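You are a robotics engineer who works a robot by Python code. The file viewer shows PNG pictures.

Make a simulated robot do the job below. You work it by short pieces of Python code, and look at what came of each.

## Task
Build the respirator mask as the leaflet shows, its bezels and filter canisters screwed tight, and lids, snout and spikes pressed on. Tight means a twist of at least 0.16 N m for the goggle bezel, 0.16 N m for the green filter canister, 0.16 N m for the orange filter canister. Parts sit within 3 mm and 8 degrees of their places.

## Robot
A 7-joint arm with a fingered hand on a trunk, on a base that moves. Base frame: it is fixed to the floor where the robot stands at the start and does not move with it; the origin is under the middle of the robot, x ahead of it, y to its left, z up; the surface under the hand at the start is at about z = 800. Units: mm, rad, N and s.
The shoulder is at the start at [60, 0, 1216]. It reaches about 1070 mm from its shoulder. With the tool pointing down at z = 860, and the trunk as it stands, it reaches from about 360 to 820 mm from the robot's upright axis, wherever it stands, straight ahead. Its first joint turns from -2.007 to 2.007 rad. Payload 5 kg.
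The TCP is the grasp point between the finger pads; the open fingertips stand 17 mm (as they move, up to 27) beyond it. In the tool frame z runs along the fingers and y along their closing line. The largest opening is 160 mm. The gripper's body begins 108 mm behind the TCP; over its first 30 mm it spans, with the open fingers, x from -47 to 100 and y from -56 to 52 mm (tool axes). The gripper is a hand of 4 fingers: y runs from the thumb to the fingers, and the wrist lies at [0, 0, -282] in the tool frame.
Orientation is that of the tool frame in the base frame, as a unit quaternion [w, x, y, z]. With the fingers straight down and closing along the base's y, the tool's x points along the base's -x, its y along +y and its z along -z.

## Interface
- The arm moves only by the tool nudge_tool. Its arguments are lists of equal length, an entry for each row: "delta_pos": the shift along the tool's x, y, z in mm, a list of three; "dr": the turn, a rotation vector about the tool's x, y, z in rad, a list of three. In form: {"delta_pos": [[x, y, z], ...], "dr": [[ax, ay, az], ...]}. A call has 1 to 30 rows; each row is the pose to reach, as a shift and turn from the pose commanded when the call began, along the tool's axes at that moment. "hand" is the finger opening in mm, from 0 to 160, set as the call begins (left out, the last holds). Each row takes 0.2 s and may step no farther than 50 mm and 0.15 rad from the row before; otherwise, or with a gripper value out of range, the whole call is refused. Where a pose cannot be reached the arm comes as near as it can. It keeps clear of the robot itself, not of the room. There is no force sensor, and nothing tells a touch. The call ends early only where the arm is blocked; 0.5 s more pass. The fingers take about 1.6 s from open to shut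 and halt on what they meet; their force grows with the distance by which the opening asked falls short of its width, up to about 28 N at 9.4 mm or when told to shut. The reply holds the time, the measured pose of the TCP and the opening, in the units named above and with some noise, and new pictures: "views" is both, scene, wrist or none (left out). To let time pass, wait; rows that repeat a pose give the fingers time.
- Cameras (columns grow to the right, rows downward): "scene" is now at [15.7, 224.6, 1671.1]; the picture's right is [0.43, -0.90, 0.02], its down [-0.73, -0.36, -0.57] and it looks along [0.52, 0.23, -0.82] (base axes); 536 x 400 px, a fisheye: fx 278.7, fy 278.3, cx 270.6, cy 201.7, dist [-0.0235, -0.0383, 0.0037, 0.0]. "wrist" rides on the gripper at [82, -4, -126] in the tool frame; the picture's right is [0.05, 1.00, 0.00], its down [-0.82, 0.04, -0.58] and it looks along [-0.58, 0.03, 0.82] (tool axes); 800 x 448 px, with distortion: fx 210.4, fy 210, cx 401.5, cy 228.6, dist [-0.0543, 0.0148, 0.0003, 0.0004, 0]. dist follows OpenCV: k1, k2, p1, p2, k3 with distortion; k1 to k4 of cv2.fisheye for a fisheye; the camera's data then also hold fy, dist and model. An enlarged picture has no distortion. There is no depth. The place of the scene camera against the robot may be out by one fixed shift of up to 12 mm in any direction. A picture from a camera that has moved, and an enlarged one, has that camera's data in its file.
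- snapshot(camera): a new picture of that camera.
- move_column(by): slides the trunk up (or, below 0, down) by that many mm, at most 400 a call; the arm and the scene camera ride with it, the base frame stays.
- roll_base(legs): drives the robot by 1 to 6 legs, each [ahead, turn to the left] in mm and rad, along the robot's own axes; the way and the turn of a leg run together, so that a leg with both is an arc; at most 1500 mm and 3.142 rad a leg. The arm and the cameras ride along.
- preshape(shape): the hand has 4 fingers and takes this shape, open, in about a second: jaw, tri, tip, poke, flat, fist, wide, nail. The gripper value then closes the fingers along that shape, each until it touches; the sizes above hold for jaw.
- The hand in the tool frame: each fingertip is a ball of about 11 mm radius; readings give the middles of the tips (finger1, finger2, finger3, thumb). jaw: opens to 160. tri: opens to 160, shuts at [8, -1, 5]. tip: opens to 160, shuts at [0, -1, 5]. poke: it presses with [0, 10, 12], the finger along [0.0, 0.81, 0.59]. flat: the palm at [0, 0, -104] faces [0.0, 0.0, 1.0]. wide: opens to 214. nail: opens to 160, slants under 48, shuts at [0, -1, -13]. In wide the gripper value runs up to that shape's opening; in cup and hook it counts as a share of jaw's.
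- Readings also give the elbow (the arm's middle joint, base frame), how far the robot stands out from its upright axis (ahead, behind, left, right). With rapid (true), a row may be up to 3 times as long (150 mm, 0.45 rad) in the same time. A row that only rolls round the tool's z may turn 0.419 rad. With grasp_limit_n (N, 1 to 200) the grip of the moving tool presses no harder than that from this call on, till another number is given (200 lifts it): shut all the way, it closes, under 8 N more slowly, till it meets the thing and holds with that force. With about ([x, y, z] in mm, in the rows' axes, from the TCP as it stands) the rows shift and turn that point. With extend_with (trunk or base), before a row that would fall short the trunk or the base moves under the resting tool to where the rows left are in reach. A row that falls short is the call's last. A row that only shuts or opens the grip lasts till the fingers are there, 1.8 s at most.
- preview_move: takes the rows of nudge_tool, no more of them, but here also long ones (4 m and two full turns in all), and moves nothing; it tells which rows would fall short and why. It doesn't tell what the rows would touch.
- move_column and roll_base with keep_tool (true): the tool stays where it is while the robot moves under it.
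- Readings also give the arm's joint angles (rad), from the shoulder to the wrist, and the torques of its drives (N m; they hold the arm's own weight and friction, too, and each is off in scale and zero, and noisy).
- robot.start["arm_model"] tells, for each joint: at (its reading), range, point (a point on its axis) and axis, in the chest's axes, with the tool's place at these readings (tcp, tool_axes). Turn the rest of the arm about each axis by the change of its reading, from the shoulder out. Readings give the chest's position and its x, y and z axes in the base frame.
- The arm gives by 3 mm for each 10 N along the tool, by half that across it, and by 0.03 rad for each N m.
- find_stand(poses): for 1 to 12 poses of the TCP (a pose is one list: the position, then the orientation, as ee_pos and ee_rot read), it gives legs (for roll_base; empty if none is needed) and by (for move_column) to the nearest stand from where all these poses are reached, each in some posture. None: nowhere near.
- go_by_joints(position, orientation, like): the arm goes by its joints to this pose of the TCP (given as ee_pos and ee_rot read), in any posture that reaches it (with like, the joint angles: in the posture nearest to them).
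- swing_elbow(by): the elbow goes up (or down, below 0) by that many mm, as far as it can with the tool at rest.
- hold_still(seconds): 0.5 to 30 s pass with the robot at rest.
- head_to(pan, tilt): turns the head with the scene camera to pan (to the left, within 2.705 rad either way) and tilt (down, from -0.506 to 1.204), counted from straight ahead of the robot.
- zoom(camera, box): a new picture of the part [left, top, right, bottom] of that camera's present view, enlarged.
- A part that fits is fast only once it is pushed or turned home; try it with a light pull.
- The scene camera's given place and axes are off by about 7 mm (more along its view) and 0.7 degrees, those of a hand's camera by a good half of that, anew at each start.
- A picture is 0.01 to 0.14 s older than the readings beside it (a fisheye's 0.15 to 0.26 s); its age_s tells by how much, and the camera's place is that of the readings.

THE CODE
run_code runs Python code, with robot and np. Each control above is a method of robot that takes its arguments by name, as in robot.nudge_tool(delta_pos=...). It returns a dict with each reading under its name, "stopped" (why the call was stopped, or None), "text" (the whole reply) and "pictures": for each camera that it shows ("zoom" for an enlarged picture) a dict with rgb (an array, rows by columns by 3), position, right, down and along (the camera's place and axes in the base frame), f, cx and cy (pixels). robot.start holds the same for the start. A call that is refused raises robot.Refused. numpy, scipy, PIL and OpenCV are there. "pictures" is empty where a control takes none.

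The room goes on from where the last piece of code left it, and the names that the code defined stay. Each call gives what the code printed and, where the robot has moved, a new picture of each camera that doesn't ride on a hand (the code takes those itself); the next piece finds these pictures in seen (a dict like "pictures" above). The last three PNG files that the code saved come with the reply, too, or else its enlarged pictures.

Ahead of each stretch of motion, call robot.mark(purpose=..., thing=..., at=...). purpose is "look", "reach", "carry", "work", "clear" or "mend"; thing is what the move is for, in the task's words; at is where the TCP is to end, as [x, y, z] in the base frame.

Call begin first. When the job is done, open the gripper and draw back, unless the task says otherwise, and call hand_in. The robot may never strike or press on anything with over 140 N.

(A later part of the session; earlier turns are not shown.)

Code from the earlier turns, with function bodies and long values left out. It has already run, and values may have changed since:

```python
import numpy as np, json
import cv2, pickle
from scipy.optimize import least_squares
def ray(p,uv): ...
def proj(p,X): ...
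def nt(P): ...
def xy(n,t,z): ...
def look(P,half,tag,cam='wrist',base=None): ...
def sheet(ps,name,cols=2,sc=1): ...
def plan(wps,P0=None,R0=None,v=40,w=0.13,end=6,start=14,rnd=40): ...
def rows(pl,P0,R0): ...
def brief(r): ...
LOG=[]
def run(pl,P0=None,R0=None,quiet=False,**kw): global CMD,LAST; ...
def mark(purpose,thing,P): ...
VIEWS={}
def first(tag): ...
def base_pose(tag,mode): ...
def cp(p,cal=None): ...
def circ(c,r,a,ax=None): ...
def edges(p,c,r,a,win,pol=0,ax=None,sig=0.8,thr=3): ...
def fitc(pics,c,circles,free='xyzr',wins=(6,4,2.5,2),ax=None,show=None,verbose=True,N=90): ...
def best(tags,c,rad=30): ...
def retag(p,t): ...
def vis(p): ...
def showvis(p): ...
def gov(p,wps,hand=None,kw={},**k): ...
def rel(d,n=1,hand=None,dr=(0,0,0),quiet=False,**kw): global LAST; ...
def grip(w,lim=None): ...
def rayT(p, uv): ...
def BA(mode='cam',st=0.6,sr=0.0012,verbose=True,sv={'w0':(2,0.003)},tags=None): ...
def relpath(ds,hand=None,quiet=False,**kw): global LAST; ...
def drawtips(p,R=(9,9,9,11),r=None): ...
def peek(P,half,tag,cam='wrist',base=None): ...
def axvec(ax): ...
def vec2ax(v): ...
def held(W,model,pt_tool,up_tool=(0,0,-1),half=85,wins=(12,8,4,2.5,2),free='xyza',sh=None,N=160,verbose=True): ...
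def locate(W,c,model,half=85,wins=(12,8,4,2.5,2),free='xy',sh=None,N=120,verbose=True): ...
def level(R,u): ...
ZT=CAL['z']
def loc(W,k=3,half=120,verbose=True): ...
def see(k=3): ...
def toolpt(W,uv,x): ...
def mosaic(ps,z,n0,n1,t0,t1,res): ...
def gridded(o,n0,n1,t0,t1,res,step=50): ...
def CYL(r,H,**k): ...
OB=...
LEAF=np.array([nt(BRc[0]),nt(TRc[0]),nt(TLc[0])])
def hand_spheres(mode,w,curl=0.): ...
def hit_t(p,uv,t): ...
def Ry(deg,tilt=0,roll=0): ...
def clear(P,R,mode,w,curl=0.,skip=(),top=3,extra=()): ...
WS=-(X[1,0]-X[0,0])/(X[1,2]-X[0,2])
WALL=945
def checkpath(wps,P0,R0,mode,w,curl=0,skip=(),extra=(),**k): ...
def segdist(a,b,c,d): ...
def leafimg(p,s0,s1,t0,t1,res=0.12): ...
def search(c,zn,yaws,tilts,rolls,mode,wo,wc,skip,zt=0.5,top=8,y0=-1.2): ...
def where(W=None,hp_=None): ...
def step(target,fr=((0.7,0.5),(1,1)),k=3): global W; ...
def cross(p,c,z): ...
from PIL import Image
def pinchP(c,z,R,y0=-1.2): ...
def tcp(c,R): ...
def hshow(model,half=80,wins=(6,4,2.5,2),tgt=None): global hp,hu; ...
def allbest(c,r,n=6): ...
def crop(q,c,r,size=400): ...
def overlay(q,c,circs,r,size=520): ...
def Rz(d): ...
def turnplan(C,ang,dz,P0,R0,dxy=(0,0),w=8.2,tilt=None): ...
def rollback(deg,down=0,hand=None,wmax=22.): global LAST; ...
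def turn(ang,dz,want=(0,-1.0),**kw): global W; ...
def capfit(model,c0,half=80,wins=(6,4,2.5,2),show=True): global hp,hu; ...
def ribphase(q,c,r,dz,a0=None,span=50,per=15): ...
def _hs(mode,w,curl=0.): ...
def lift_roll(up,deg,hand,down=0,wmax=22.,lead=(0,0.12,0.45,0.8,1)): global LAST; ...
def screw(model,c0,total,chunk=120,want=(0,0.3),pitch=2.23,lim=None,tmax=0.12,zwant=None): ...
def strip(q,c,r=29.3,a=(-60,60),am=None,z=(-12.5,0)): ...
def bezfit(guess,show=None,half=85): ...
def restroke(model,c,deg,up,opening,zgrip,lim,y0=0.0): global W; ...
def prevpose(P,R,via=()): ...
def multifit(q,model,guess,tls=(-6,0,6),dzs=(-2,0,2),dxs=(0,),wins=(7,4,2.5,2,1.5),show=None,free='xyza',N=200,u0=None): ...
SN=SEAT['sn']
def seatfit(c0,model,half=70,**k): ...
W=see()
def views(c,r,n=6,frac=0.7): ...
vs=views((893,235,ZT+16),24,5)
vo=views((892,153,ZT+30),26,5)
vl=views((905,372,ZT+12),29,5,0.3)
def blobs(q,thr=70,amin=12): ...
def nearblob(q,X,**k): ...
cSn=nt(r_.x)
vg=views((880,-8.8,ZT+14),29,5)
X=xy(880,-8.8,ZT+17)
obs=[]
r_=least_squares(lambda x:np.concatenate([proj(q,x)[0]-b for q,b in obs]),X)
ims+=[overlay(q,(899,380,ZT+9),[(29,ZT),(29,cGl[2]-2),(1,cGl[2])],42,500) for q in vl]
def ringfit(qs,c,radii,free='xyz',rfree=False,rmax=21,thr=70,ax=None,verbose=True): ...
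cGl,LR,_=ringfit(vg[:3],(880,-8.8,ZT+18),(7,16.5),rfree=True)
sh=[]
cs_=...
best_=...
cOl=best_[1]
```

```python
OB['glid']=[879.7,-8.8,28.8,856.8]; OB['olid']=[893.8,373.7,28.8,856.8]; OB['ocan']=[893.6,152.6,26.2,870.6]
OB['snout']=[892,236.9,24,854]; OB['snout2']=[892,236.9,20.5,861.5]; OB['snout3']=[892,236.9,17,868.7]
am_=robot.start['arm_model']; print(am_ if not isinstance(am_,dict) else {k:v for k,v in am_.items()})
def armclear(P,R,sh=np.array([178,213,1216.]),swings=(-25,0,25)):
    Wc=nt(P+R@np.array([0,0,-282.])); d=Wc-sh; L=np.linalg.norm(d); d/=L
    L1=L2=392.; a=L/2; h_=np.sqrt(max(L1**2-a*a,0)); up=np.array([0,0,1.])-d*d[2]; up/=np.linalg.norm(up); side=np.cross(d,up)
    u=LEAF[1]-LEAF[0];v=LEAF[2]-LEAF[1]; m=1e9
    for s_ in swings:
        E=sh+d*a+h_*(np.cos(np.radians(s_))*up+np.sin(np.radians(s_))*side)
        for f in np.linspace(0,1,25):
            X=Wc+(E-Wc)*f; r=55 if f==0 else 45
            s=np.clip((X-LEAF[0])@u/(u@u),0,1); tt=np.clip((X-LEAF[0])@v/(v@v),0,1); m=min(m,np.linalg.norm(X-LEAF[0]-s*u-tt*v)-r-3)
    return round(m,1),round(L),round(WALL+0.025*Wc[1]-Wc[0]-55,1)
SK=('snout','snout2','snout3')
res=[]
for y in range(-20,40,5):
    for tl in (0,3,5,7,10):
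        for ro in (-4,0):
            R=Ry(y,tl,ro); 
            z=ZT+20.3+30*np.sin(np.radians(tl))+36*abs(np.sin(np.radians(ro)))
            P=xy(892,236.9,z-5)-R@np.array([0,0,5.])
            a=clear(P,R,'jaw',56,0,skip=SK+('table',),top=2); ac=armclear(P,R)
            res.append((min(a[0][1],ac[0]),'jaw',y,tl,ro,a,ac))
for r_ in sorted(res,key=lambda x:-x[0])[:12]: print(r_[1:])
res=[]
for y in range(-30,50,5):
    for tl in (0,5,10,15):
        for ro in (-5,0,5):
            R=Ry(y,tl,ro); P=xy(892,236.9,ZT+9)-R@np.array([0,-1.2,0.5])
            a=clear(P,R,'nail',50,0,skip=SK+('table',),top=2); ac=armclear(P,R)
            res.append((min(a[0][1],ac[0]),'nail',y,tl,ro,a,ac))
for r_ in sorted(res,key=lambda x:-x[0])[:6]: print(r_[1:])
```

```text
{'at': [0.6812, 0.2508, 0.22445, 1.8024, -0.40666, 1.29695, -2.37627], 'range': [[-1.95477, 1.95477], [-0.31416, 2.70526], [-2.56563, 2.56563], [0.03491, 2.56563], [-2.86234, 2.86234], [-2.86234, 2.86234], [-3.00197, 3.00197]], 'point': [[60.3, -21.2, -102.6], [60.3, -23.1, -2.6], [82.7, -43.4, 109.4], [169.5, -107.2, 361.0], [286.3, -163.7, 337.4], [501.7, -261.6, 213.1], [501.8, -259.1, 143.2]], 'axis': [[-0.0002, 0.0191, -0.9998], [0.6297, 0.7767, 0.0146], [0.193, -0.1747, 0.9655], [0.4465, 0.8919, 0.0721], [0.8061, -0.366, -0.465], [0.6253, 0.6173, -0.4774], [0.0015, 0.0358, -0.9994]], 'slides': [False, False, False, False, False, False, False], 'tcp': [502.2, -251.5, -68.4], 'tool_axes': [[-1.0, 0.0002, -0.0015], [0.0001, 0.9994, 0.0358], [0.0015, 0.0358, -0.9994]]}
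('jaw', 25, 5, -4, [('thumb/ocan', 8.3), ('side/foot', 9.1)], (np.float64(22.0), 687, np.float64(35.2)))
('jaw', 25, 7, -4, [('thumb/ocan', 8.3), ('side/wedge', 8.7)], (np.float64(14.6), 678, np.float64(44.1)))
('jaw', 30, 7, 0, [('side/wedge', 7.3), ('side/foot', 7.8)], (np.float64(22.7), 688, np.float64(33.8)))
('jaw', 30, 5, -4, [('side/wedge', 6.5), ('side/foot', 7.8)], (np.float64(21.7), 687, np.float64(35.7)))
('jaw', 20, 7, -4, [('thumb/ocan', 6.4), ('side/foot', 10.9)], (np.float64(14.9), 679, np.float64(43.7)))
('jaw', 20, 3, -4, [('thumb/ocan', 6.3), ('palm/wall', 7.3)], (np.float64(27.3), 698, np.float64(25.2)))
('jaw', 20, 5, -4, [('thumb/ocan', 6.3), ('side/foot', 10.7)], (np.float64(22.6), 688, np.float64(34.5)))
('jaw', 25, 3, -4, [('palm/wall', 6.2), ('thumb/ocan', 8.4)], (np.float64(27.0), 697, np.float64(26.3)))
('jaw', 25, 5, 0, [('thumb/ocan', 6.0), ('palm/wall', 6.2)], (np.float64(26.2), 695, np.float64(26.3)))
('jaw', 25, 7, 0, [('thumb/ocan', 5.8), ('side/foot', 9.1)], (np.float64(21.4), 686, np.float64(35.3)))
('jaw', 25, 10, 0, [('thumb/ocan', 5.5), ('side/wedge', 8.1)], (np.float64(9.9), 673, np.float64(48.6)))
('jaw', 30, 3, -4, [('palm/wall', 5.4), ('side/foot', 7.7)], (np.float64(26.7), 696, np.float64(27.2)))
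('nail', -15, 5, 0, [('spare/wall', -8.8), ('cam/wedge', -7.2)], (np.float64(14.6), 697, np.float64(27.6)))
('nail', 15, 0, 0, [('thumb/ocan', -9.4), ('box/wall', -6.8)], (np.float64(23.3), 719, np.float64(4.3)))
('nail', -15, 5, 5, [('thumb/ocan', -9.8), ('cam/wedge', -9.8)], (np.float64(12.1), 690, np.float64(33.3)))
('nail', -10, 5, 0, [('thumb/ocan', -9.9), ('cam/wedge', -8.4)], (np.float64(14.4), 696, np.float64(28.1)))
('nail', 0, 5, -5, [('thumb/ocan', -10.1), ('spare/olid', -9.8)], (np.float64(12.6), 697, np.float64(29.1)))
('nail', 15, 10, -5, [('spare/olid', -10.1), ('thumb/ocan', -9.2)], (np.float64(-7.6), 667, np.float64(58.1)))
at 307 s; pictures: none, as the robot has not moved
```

```python
SH=np.array([180,189,1212.])
def armclear(P,R,swings=(-25,0,25),E=None):
    Wc=nt(P+R@np.array([0,0,-282.])); d=Wc-SH; L=np.linalg.norm(d); d/=L
    L1=389;L2=402.; a=(L*L+L1**2-L2**2)/(2*L); h_=np.sqrt(max(L1**2-a*a,0)); up=np.array([0,0,1.])-d*d[2]; up/=np.linalg.norm(up); side=np.cross(d,up)
    u=LEAF[1]-LEAF[0];v=LEAF[2]-LEAF[1]; m=1e9
    for Ee in ([E] if E is not None else [SH+d*a+h_*(np.cos(np.radians(s_))*up+np.sin(np.radians(s_))*side) for s_ in swings]):
        for f in np.linspace(0,1,25):
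            X=Wc+(Ee-Wc)*f; r=55 if f==0 else 45
            s=np.clip((X-LEAF[0])@u/(u@u),0,1); tt=np.clip((X-LEAF[0])@v/(v@v),0,1); m=min(m,np.linalg.norm(X-LEAF[0]-s*u-tt*v)-r-3)
    return float(round(m,1))
def vet(pl,mode,w,curl=0,skip=(),extra=(),first=0,n=3):
    o=sorted([(clear(P,R_,mode,w,curl,skip,top=1,extra=extra)[0],i) for i,(P,R_) in enumerate(pl) if i>=first],key=lambda x:x[0][1]); a=min(armclear(P,R_) for P,R_ in pl)
    print(len(pl),'rows',o[:n],'arm/leaflet',a); return min(o[0][0][1],a)
def pv(pl,P0,R0):
    pl=[pl[int(i)] for i in np.linspace(0,len(pl)-1,min(30,len(pl)))]
    rw=rows(pl,P0,R0); d=np.array(rw['dr'])
    for i in range(1,len(d)):
        n_=np.linalg.norm(d[i]); alt=d[i]*(1-2*np.pi/max(n_,1e-9))
        if np.linalg.norm(alt-d[i-1])<np.linalg.norm(d[i]-d[i-1]): d[i]=alt
    rw['dr']=d.tolist(); t=robot.preview_move(**rw)['text'].split('\nfingertips')[0]; print(t); return t.startswith('every')
OB['valve']=[SN[0],SN[1],7,930]
THING='snout'
Rs=Ry(22,5); P0,R0=vis(W)
wps=[(P0+[0,0,50],R0),(xy(500,-12,1000),Ry(23)),(xy(800,0,985),Ry(22,4)),(xy(872,80,935),Rs)]
pl=plan(wps,P0,R0,end=8); vet(pl,'nail',24,0,skip=('valve','spin','sseat','sboss'))
print(clear(*wps[-1],'jaw',160),clear(*wps[-1],'nail',160))
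Pg=xy(892,236.9,ZT+17.8)-Rs@np.array([0,0,5.])
pl2=plan([(xy(888,170,915),Rs),(Pg+[0,0,48],Rs),(Pg,Rs)],*wps[-1]); vet(pl2,'jaw',56,skip=SK+('table',))
pv(pl+pl2,P0,R0)
```

```text
17 rows [(('sparenail/leaflet', 22.8), 10), (('palm/wall', 23.0), 16), (('sparenail/leaflet', 26.6), 12)] arm/leaflet 99.0
[('palm/wall', 23.0), ('box/wall', 24.7), ('thumb/wall', 25.6)] [('palm/wall', 23.0), ('box/wall', 24.7), ('thumb/wall', 25.6)]
9 rows [(('thumb/ocan', 4.5), 8), (('thumb/ocan', 6.2), 7), (('palm/wall', 7.3), 5)] arm/leaflet 26.1
every row is in reach
at 307 s; pictures: scene
```

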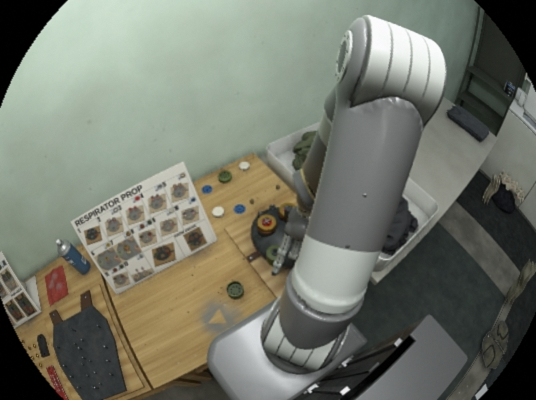

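```python
mark('reach',THING,Pg)
run(pl,P0,R0,hand=24.)
LAST=robot.preshape(shape='jaw'); LOG.append(LAST); brief(LAST)
W=see(); print(nt(np.array(LAST['elbow'])))
pa=look(xy(892,236.9,860),70,W['tag'],base=W); pb=look(xy(893,152,860),70,W['tag'],base=W); pc=look(xy(945,200,ZT),110,W['tag'],base=W)
q=cp(W); im=W['rgb'].copy()
for t_ in range(-100,500,10):
    u=proj(q,xy(WALL+0.025*t_,t_,ZT))[0]
    if abs(u).max()<2000: cv2.circle(im,(int(round(u[0])),int(round(u[1]))),1,(255,0,255),-1)
Image.fromarray(im).resize((1600,896),Image.LANCZOS).save('a.png')
sheet([pa,pb,pc],'b.png',2,1)
z=robot.zoom(camera='scene',box=[150,90,290,195])['pictures']['zoom']; Image.fromarray(z['rgb']).resize((1340,1000),Image.LANCZOS).save('c.png')
```

```text
t 311.5 ntz [872.2  78.2 935.8] yaw 21.6 zax [  76.   40. -996.] grip 23.9 tips [[30.0, 123.9, -12.7], [0.1, 23.3, -11.8], [-30.5, 124.8, -15.0], [0.0, -24.6, -14.1]] 
   q [0.429, 1.005, 0.436, 1.215, -0.682, 1.094, -2.244] tau [-1.28, -36.54, 6.07, -8.85, 0.08, 0.01, -0.02] trunk [-825.0, 165.0] stopped None
t 312.4 ntz [872.2  78.3 935.9] yaw 21.6 zax [  76.   40. -996.] grip 159.2 tips [[29.3, 90.5, 8.8], [0.0, 84.7, 7.9], [-30.0, 91.7, 6.2], [-0.6, -89.6, 5.0]] 
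   q [0.429, 1.005, 0.436, 1.215, -0.682, 1.094, -2.244] tau [-1.19, -35.56, 6.05, -8.98, -0.04, -0.07, -0.07] trunk [-825.0, 165.0] stopped None
loc 5 specks, good 5 shift [-1.4 -0.4 -0.1] [-0.5  0.7 -1.3] sd [0.28, 0.17, 0.11]
vis ntz [872.   78.3 934.7] yaw 21.8 zax [  75.   38. -996.]
[ 497.5   73.4 1392.1]
at 312 s; pictures: scene, a.png, b.png, c.png
```

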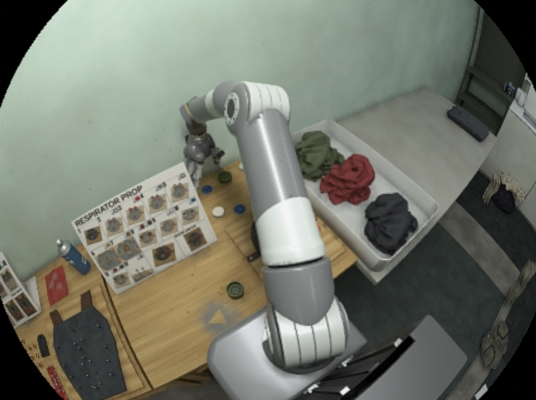

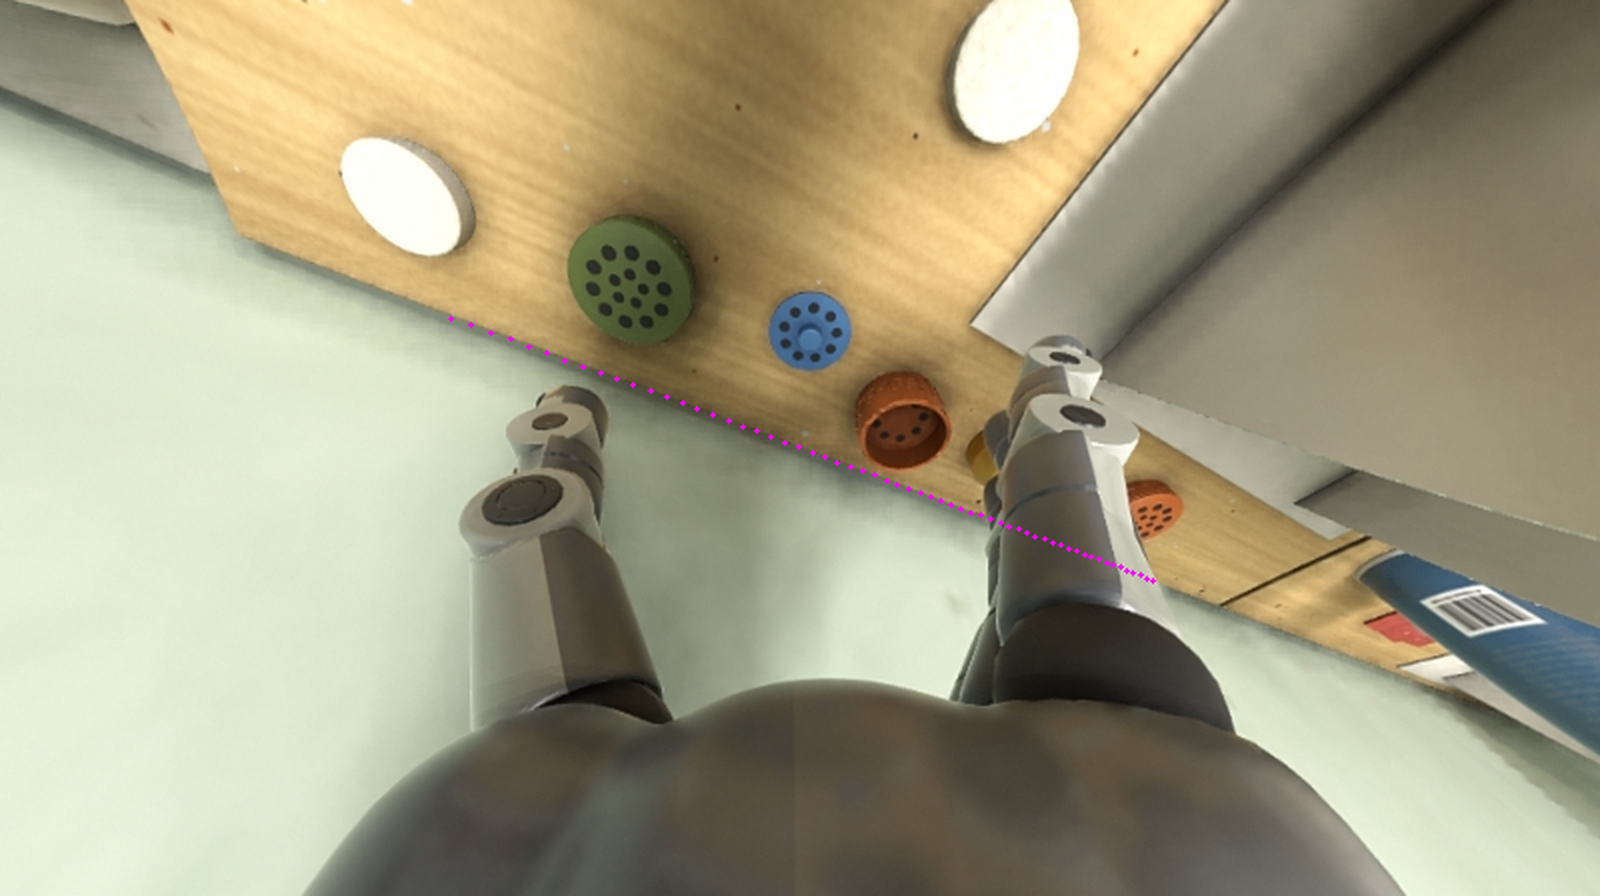

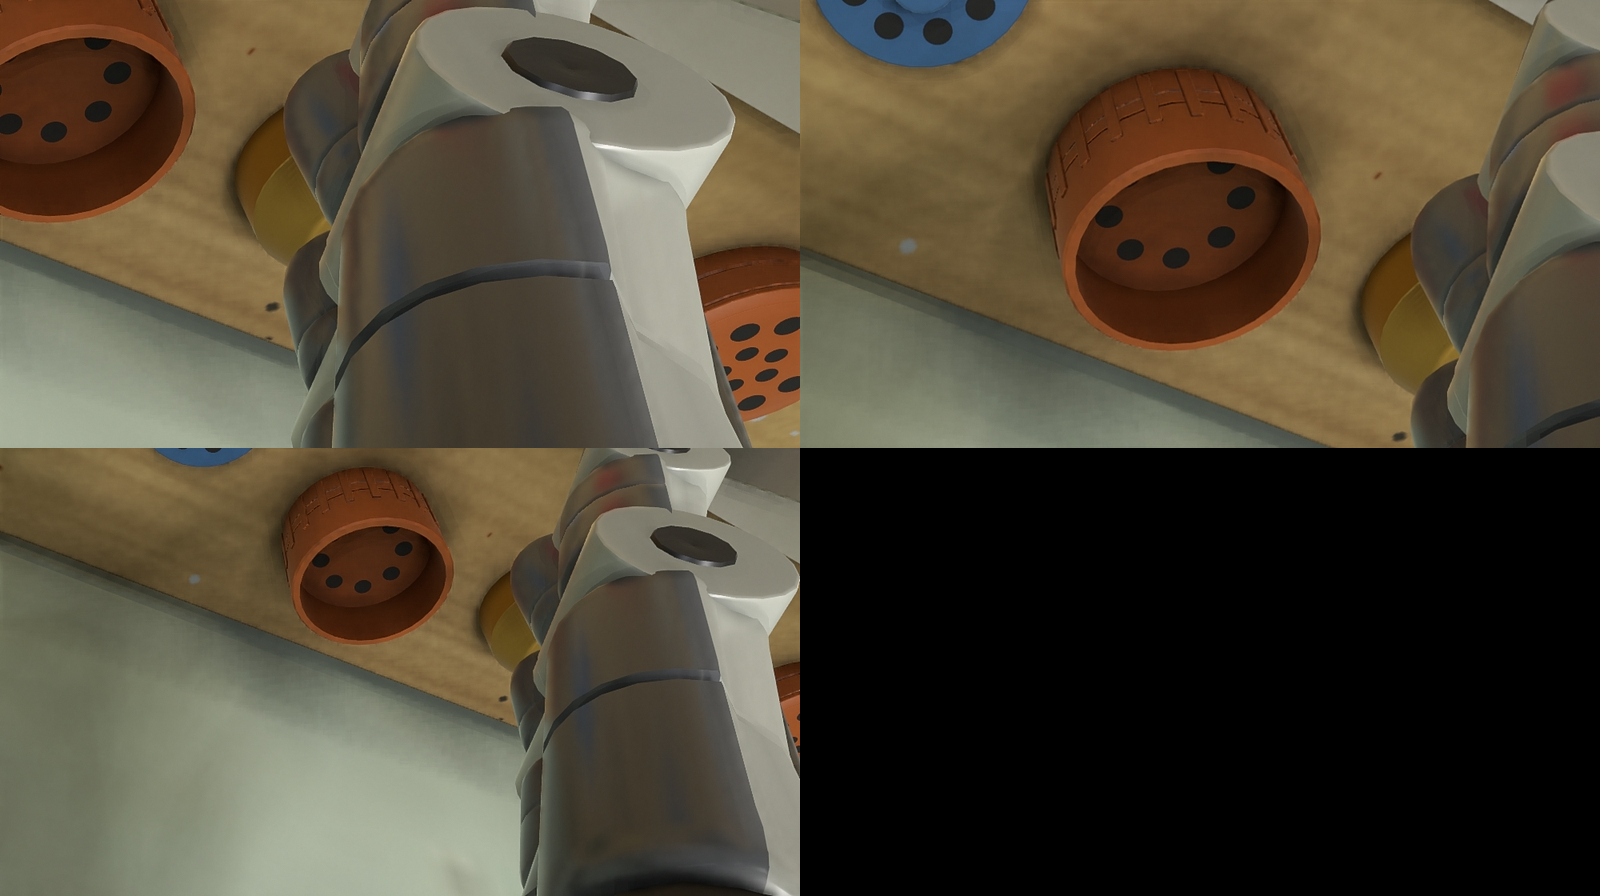

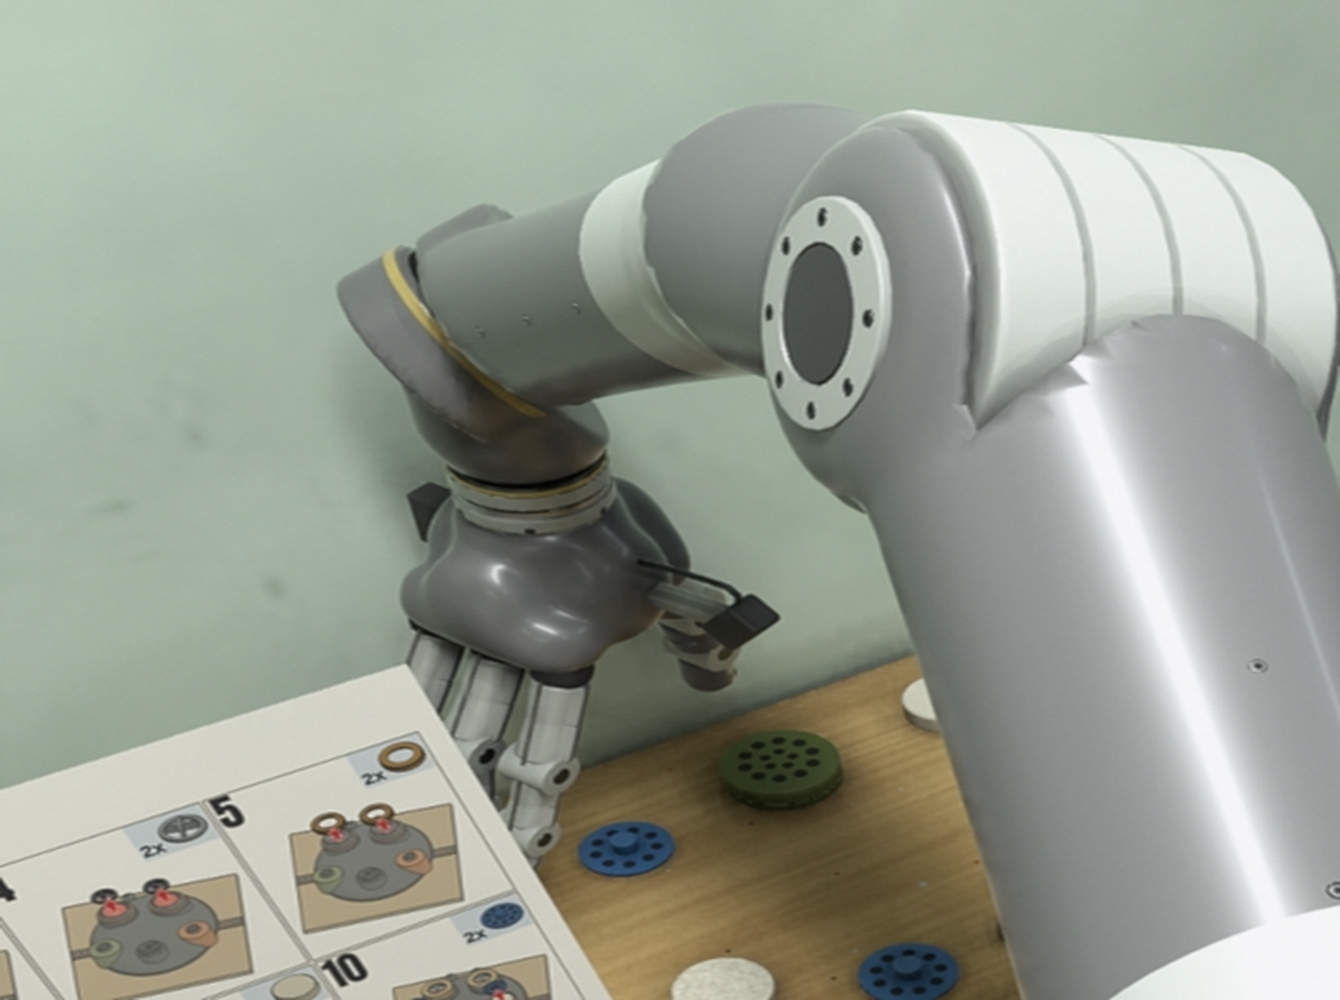

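```python
for c_ in ((880,-8.8,850),(883,-107,848),(871,83,845),(740,105,848),(894,374,850)): look(xy(*c_),45,W['tag'],base=W)
P0,R0=vis(W)
pl=plan([(xy(886,170,918),Rs),(Pg+[0,0,34],Rs)],P0,R0,v=28,start=10,end=5)
if vet(pl[:3],'jaw',160,skip=SK)>5 and vet(pl[3:],'jaw',100,skip=SK)>-3 and vet(pl[3:],'jaw',58,skip=SK)>4:
    run(pl,P0,R0,hand=57.)
    W=see(); print(nt(np.array(LAST['elbow'])),armclear(*vis(W),E=nt(np.array(LAST['elbow']))))
    q=cp(look(xy(892,236.9,860),90,W['tag'],base=W))
    SNT=[dict(r=23.95,dz=-14.75,arc='near',w=70,thr=2),dict(r=23.91,dz=-30.13,arc='near',w=60),dict(r=16.75,dz=-0.5,arc='far',w=70)]
    b,d=nearblob(q,xy(*cSn)); X=nt(q['position']+ray(q,b)[0]*(cSn[2]-q['position'][2])/ray(q,b)[0][2]); print(X,d)
    Image.fromarray(q['rgb']).resize((1600,896),Image.LANCZOS).save('a.png')
    z=robot.zoom(camera='scene',box=[120,90,260,195])['pictures']['zoom']; Image.fromarray(z['rgb']).resize((1072,800),Image.LANCZOS).save('c.png')
```

```text
3 rows [(('palm/wall', 15.7), 2), (('palm/wall', 18.8), 1), (('palm/wall', 21.1), 0)] arm/leaflet 72.2
6 rows [(('palm/wall', 7.3), 5), (('palm/wall', 7.6), 4), (('palm/wall', 8.0), 3)] arm/leaflet 48.6
6 rows [(('palm/wall', 7.3), 5), (('palm/wall', 7.6), 4), (('palm/wall', 8.0), 3)] arm/leaflet 48.6
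t 314.7 ntz [891.3 236.6 896.8] yaw 22.0 zax [  89.   27. -996.] grip 59.1 tips [[30.6, 38.0, 6.0], [0.3, 37.6, 6.6], [-29.7, 37.8, 5.8], [0.6, -43.9, 4.3]] 
   q [0.175, 1.063, 0.405, 1.203, -0.698, 1.012, -1.969] tau [-0.68, -37.29, 6.12, -8.32, 0.02, -0.24, -0.11] trunk [-825.0, 165.0] stopped None
loc 4 specks, good 4 shift [-0.2 -0.8 -0.9] [0.9 0.7 0.9] sd [0.2, 0.21, 0.21]
vis ntz [891.1 236.  895.8] yaw 22.3 zax [  88.   28. -996.]
[ 531.3  153.8 1372.7] 47.0
[891.8 236.7 868.7] 1.1904941529049058
at 315 s; pictures: scene, a.png, c.png
```

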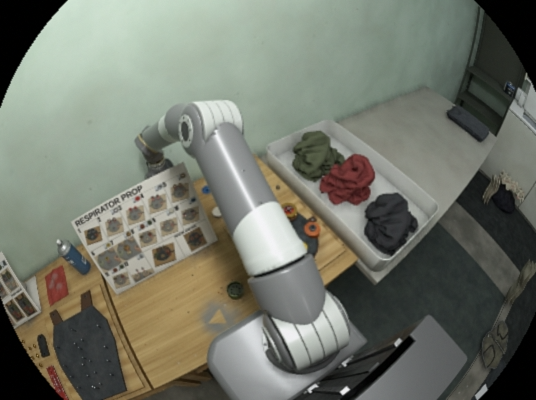

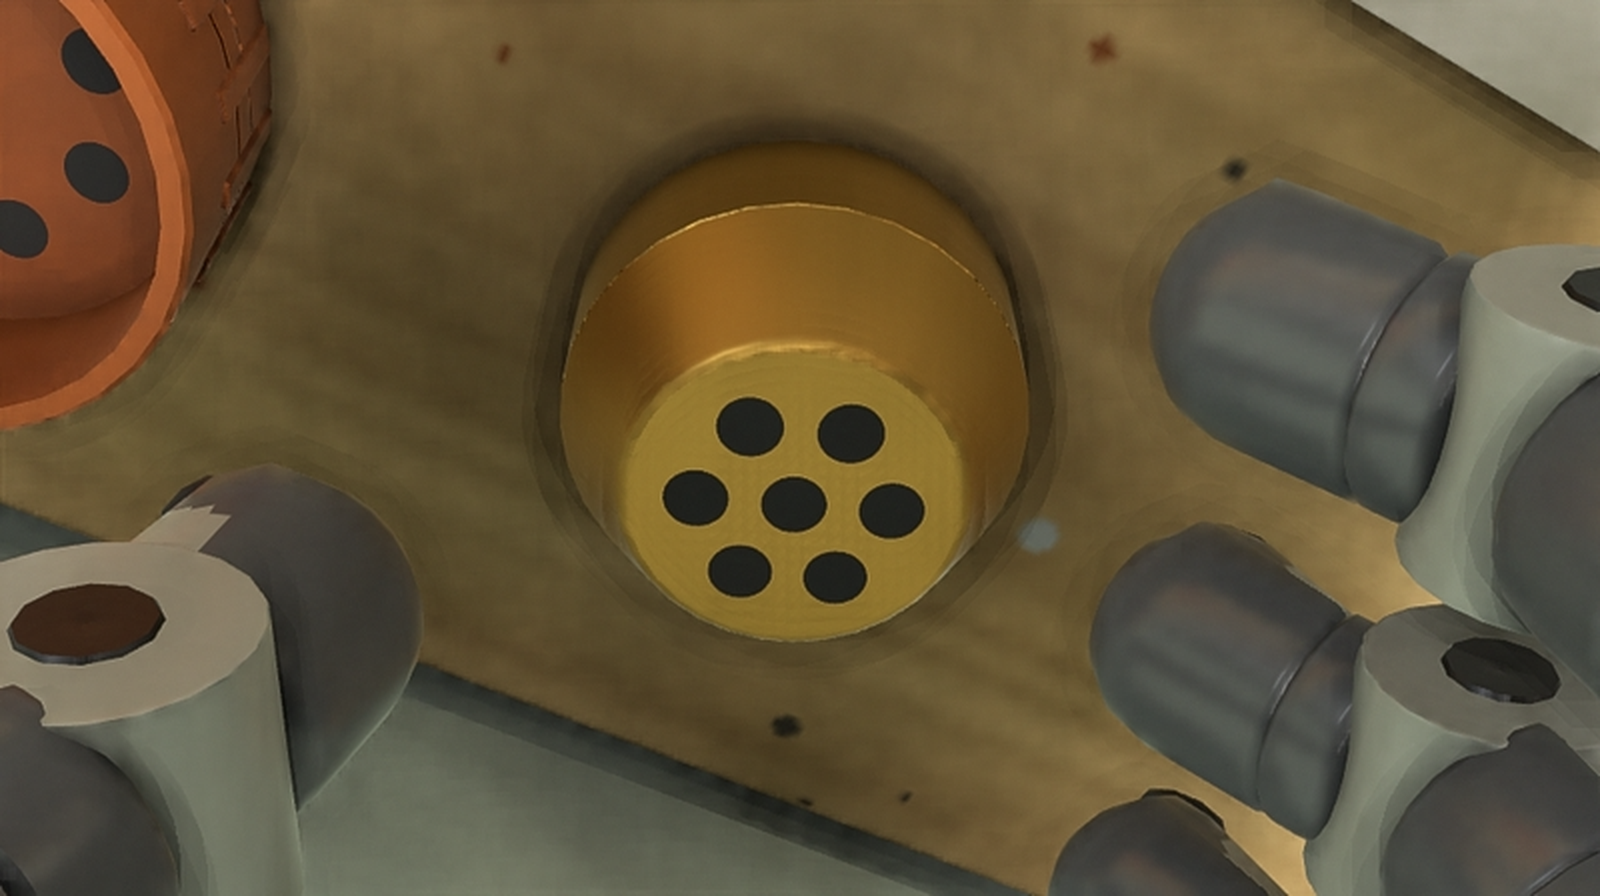

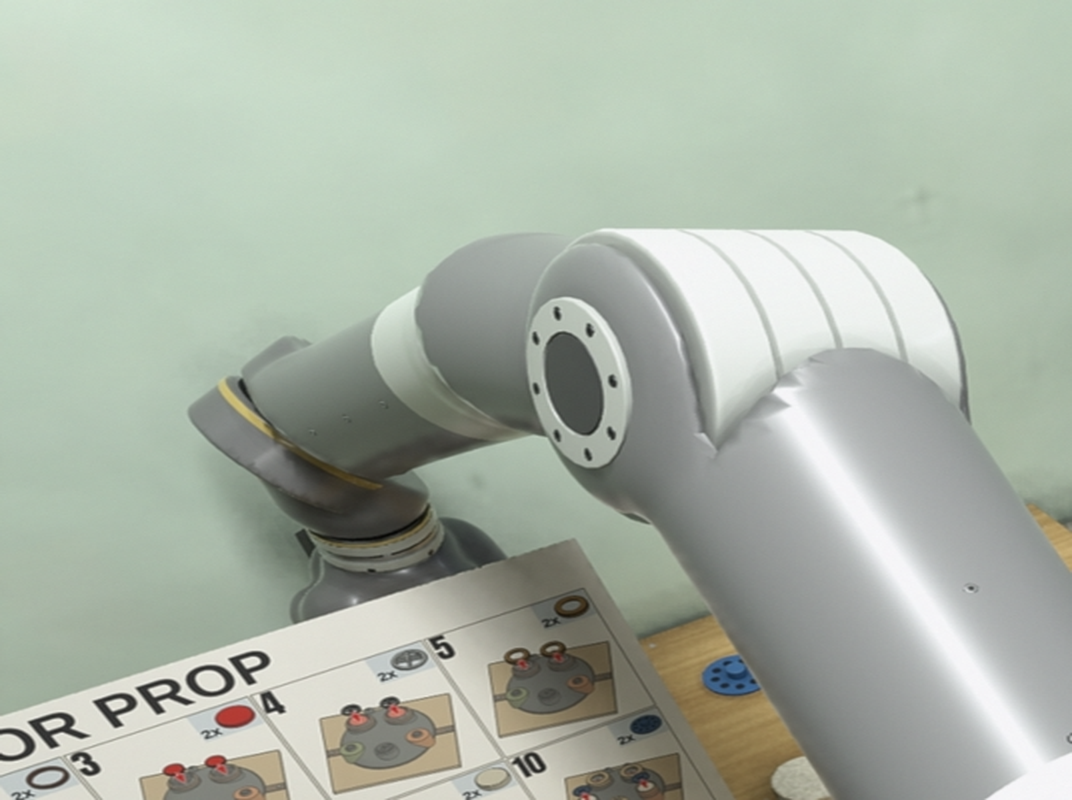

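```python
P0,R0=vis(W); Pg=xy(891.9,236.8,ZT+17.6)-R0@np.array([0,0,5.])
gov(W,[(Pg,R0)],v=10,start=5,end=2.5)
grip(0,10)
W=see()
q=cp(peek(xy(892,236.9,860),100,W['tag'],base=W)); Image.fromarray(q['rgb']).resize((1600,896),Image.LANCZOS).save('a.png')
```

```text
t 316.1 ntz [892.2 237.9 861.9] yaw 22.0 zax [  89.   27. -996.] grip 57.4 tips [[29.7, 39.9, 5.4], [-0.1, 38.7, 5.8], [-29.9, 39.0, 5.3], [0.2, -41.2, 4.0]] 
   q [0.166, 1.119, 0.394, 1.187, -0.7, 0.963, -1.946] tau [-0.99, -34.97, 5.47, -7.87, -0.06, -0.07, -0.08] trunk [-825.0, 165.0] stopped None
t 317.2 ntz [890.7 237.4 861.9] yaw 22.2 zax [  84.   31. -996.] grip 43.5 tips [[30.0, 31.8, 6.1], [0.2, 34.4, 6.1], [-29.9, 25.7, 6.3], [-0.1, -35.3, 3.4]] 
   q [0.166, 1.121, 0.396, 1.187, -0.698, 0.969, -1.95] tau [-0.62, -35.04, 4.83, -8.12, -0.36, -0.24, -0.15] trunk [-825.0, 165.0] stopped None
loc: only 2 specks
vis ntz [891.7 238.7 861.2] yaw 22.2 zax [  86.   29. -996.]
at 317 s; pictures: scene, a.png
```

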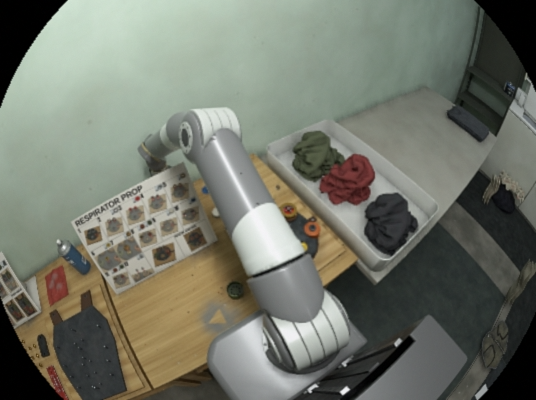

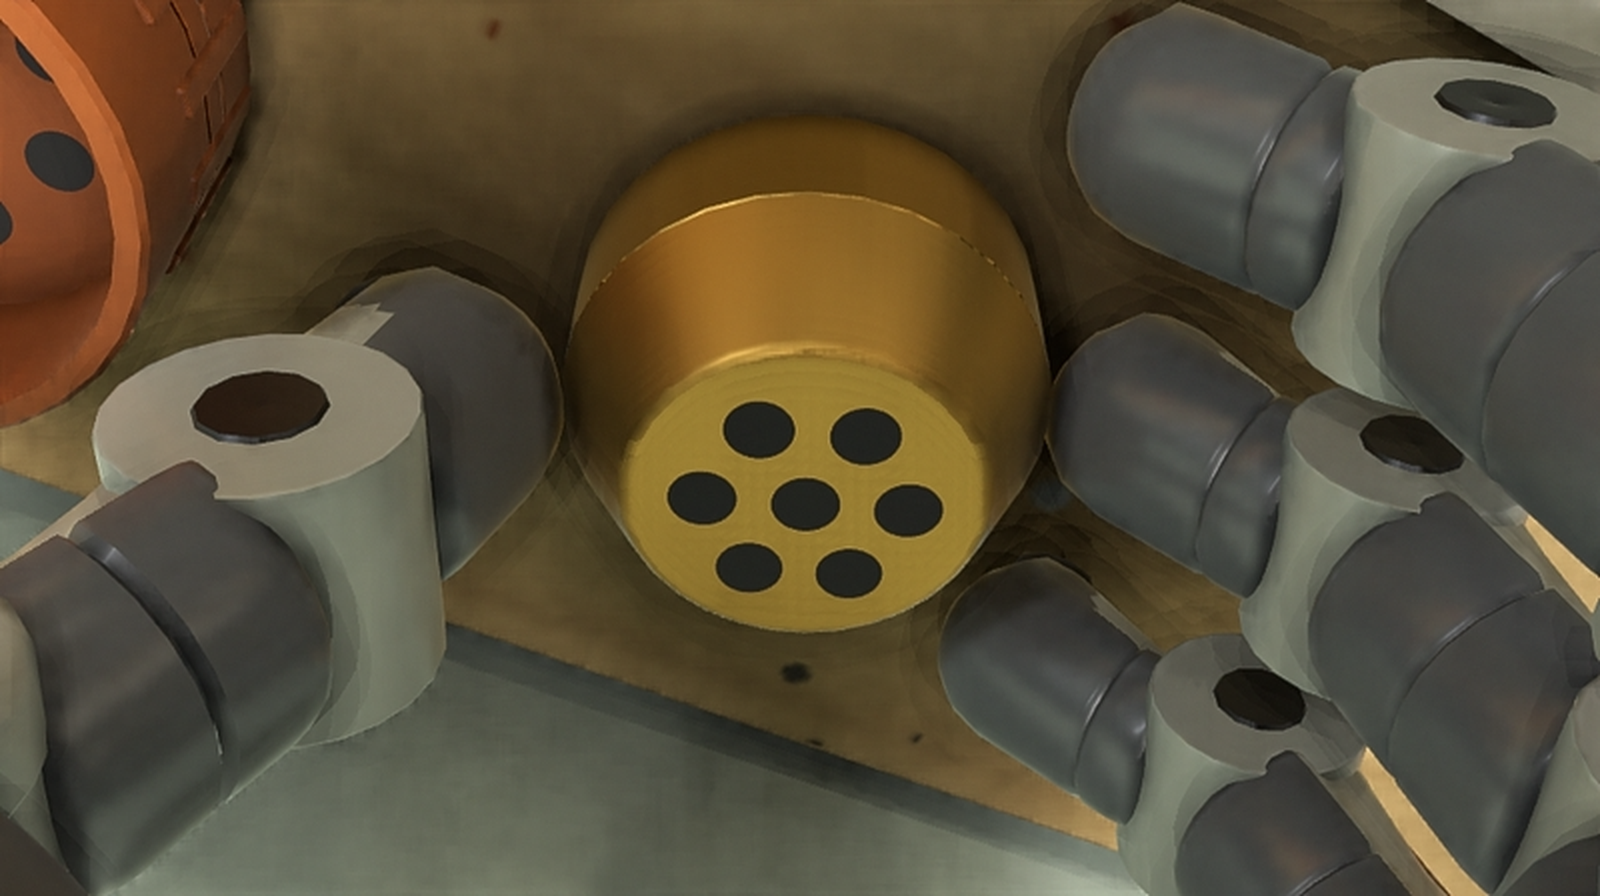

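```python
mark('carry',THING,xy(SN[0],SN[1],941))
relpath([(0,0,z) for z in (0,0,0.3,0.6,0.9,1.2,1.6,2.5,4,7,12,18)])
W=see()
P,R=vis(W); q=cp(peek(P+R@np.array([0,0,2.]),100,W['tag'],base=W)); Image.fromarray(q['rgb']).resize((1600,896),Image.LANCZOS).save('a.png')
```

```text
t 320.2 ntz [891.7 237.7 878.4] yaw 22.2 zax [  88.   29. -996.] grip 31.7 tips [[30.3, 15.9, 5.8], [0.3, 31.8, 7.0], [-30.7, 5.1, 5.2], [-0.2, -34.8, 2.8]] 
   q [0.169, 1.091, 0.4, 1.196, -0.698, 0.988, -1.958] tau [-1.28, -36.8, 5.77, -8.86, -0.11, -0.07, -0.1] trunk [-825.0, 165.0] stopped None
loc: only 2 specks
vis ntz [891.5 238.8 879. ] yaw 22.3 zax [  88.   27. -996.]
at 320 s; pictures: scene, a.png
```

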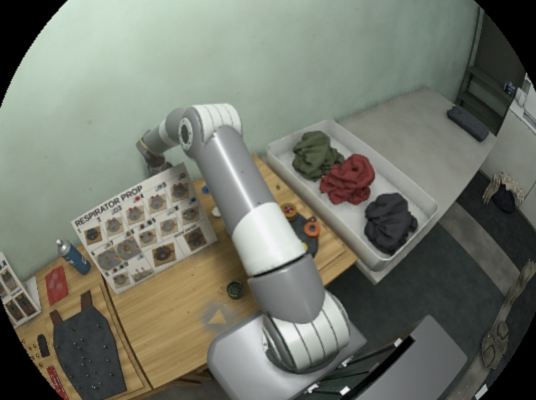

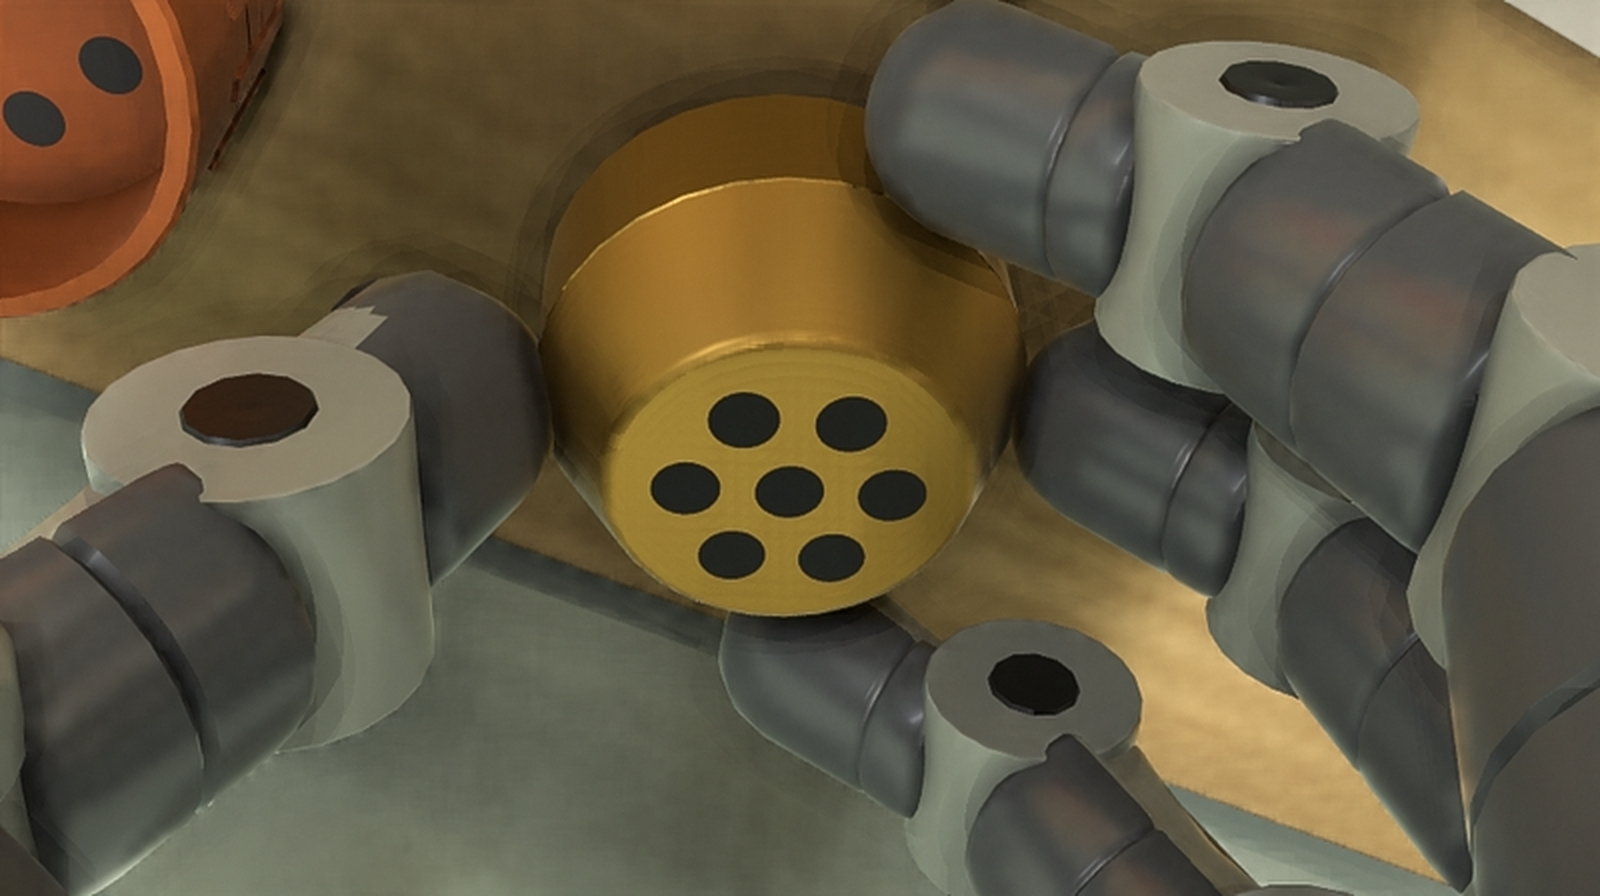

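```python
c_,SR,_=ringfit(vs[:4],cSn,(0.0,9.5),free='',rfree=True,rmax=13)
SNT=[dict(r=23.95,dz=-14.75,arc='near',w=62,thr=2),dict(r=23.91,dz=-30.13,arc='near',w=55,thr=2),dict(r=16.75,dz=-0.5,arc='far',w=60)]
def jointfit(q,guess,u0,model,radii,rmax,show=None,wins=(6,3,2)):
    """pose of a held part from its holes and its edges"""
    P,R=vis(W); c=nt(P+R@np.array(guess,float)); ax=vec2ax(R@np.array(u0,float)); o=q['position']; radii=np.array(radii,float)
    D=[]
    for b in blobs(q):
        d=ray(q,b)[0]; nr=axvec(ax); X=o+d*((xy(*c)-o)@nr)/(d@nr)
        if np.linalg.norm(X-xy(*c))<rmax: D.append(d)
    def fb(c,ax):
        C=xy(*c); nr=axvec(ax); out=[]
        for d in D:
            r=np.linalg.norm(o+d*((C-o)@nr)/(d@nr)-C); out.append(r-radii[np.argmin(abs(r-radii))])
        return np.array(out)*12
    s=least_squares(lambda x:fb(c+np.r_[x,0],ax),np.zeros(2),loss='soft_l1',f_scale=6); c=c+np.r_[s.x,0]
    for win in wins:
        E=[]
        for k in model:
            v=nt(o)-c; a0=np.arctan2(v[1],v[0]); a=np.linspace(0,2*np.pi,160,endpoint=False); da=np.abs((a-a0+np.pi)%(2*np.pi)-np.pi)
            a=a[da<np.radians(k['w'])] if k['arc']=='near' else a[da>np.pi-np.radians(k['w'])]
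            e=edges(q,xy(*c)+k['dz']*axvec(ax),k['r'],a,win,0,ax,thr=k.get('thr',3))
            if len(e[0]): E.append((k,)+tuple(e))
        def f(x):
            c2=c+x[:3]; a2=ax+x[3:]/50
            return np.concatenate([fb(c2,a2)]+[((proj(q,circ(xy(*c2)+k['dz']*axvec(a2),k['r'],a,a2))-u)*n).sum(1) for k,u,n,a in E])
        s=least_squares(f,np.zeros(5),loss='cauchy',f_scale=max(0.6,win/4)); c=c+s.x[:3]; ax=ax+s.x[3:]/50
    print('holes',len(D),'res',(s.fun[:len(D)]/12).round(2).tolist(),'edges',len(s.fun)-len(D),'inl %.2f'%(abs(s.fun[len(D):])<0.8).mean(),'tilt',np.degrees(ax).round(2))
    if show is not None:
        im=q['rgb'].copy()
        for k in list(model)+[dict(r=r,dz=0) for r in radii]:
            for u in proj(q,circ(xy(*c)+k['dz']*axvec(ax),k['r'],np.linspace(0,6.283,70),ax)): cv2.circle(im,(int(round(u[0])),int(round(u[1]))),1,(0,255,255),-1)
        show.append(im)
    a,u=R.T@(xy(*c)-P),R.T@axvec(ax); print('centre',c.round(2).tolist(),'in tool',a.round(2).tolist(),u.round(3).tolist()); return a,u
sh=[]; P,R=vis(W); hp,hu=jointfit(q,(0,-1.5,-7),R.T@np.array([0,0,1.]),SNT,(0,SR[1]),14,sh,wins=(10,6,3,2))
sheet(sh,'a.png',1,2)
```

```text
ring [892.01, 236.9, 868.72] [0.04, 9.48] n 28 mad 0.02 max 0.08
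holes 7 res [-0.16, -0.03, -0.06, 0.11, 0.13, -0.04, -0.0] edges 137 inl 0.86 tilt [-0.1  3.5]
centre [891.77, 238.59, 885.1] in tool [-0.75, -0.38, -6.01] [-0.112, 0.048, -0.993]
at 320 s; pictures: a.png
```

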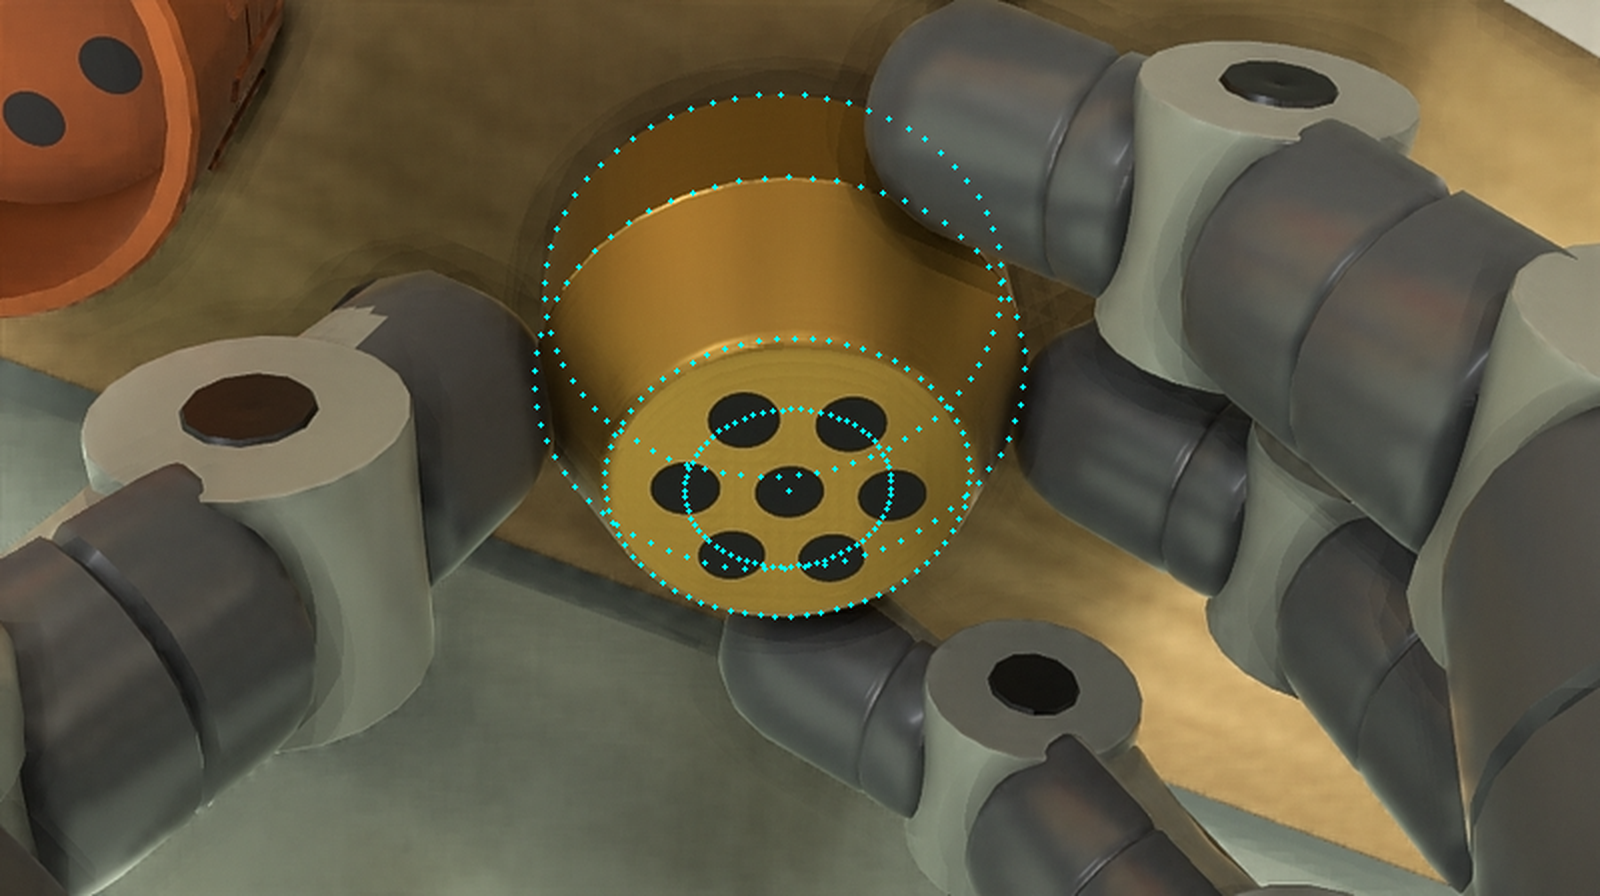

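```python
for k in SK: OB.pop(k,None)
P0,R0=vis(W)
ex=[('snt',hp-np.array(hu)*26+np.array([20*np.cos(a),20*np.sin(a),0]),5) for a in np.linspace(0,6.28,9)]
for y in (22,40,55):
    Rg=level(Ry(y),hu)
    wps=[(P0+[0,0,40],R0),(xy(884,150,930),R0),(xy(850,30,960),R0),(xy(760,0,1000),Ry(24,5)),(xy(500,-12,1002),Rg),(tcp((SN[0]+2,SN[1],990),Rg),Rg),(tcp((SN[0],SN[1],966),Rg),Rg)]
    pl=plan(wps,P0,R0,v=32,start=8,end=4); print(y); vet(pl,'jaw',46,1,extra=ex)
    Pf=tcp((SN[0],SN[1],946),Rg); print(clear(Pf,Rg,'jaw',46,1.4,skip=('valve','spin','sseat')))
    pv(pl+[(Pf-[0,0,10],Rg)],P0,R0)
```

```text
22
27 rows [(('palm/wall', 8.3), 0), (('palm/wall', 8.3), 1), (('snt/sseat', 8.4), 26)] arm/leaflet 41.1
[('thumb/sboss', 6.6), ('side/sboss', 7.4), ('finger/sboss', 9.4)]
every row is in reach
40
27 rows [(('palm/wall', 8.3), 0), (('palm/wall', 8.3), 1), (('snt/sseat', 8.4), 26)] arm/leaflet 41.1
[('thumb/sboss', 6.6), ('side/sboss', 7.4), ('thumbnail/dome', 9.4)]
every row is in reach
55
27 rows [(('palm/wall', 8.3), 0), (('palm/wall', 8.3), 1), (('snt/sseat', 8.4), 26)] arm/leaflet 41.1
[('thumbnail/dome', 6.4), ('thumb/sboss', 6.6), ('side/sboss', 7.4)]
every row is in reach
at 320 s; pictures: scene
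```

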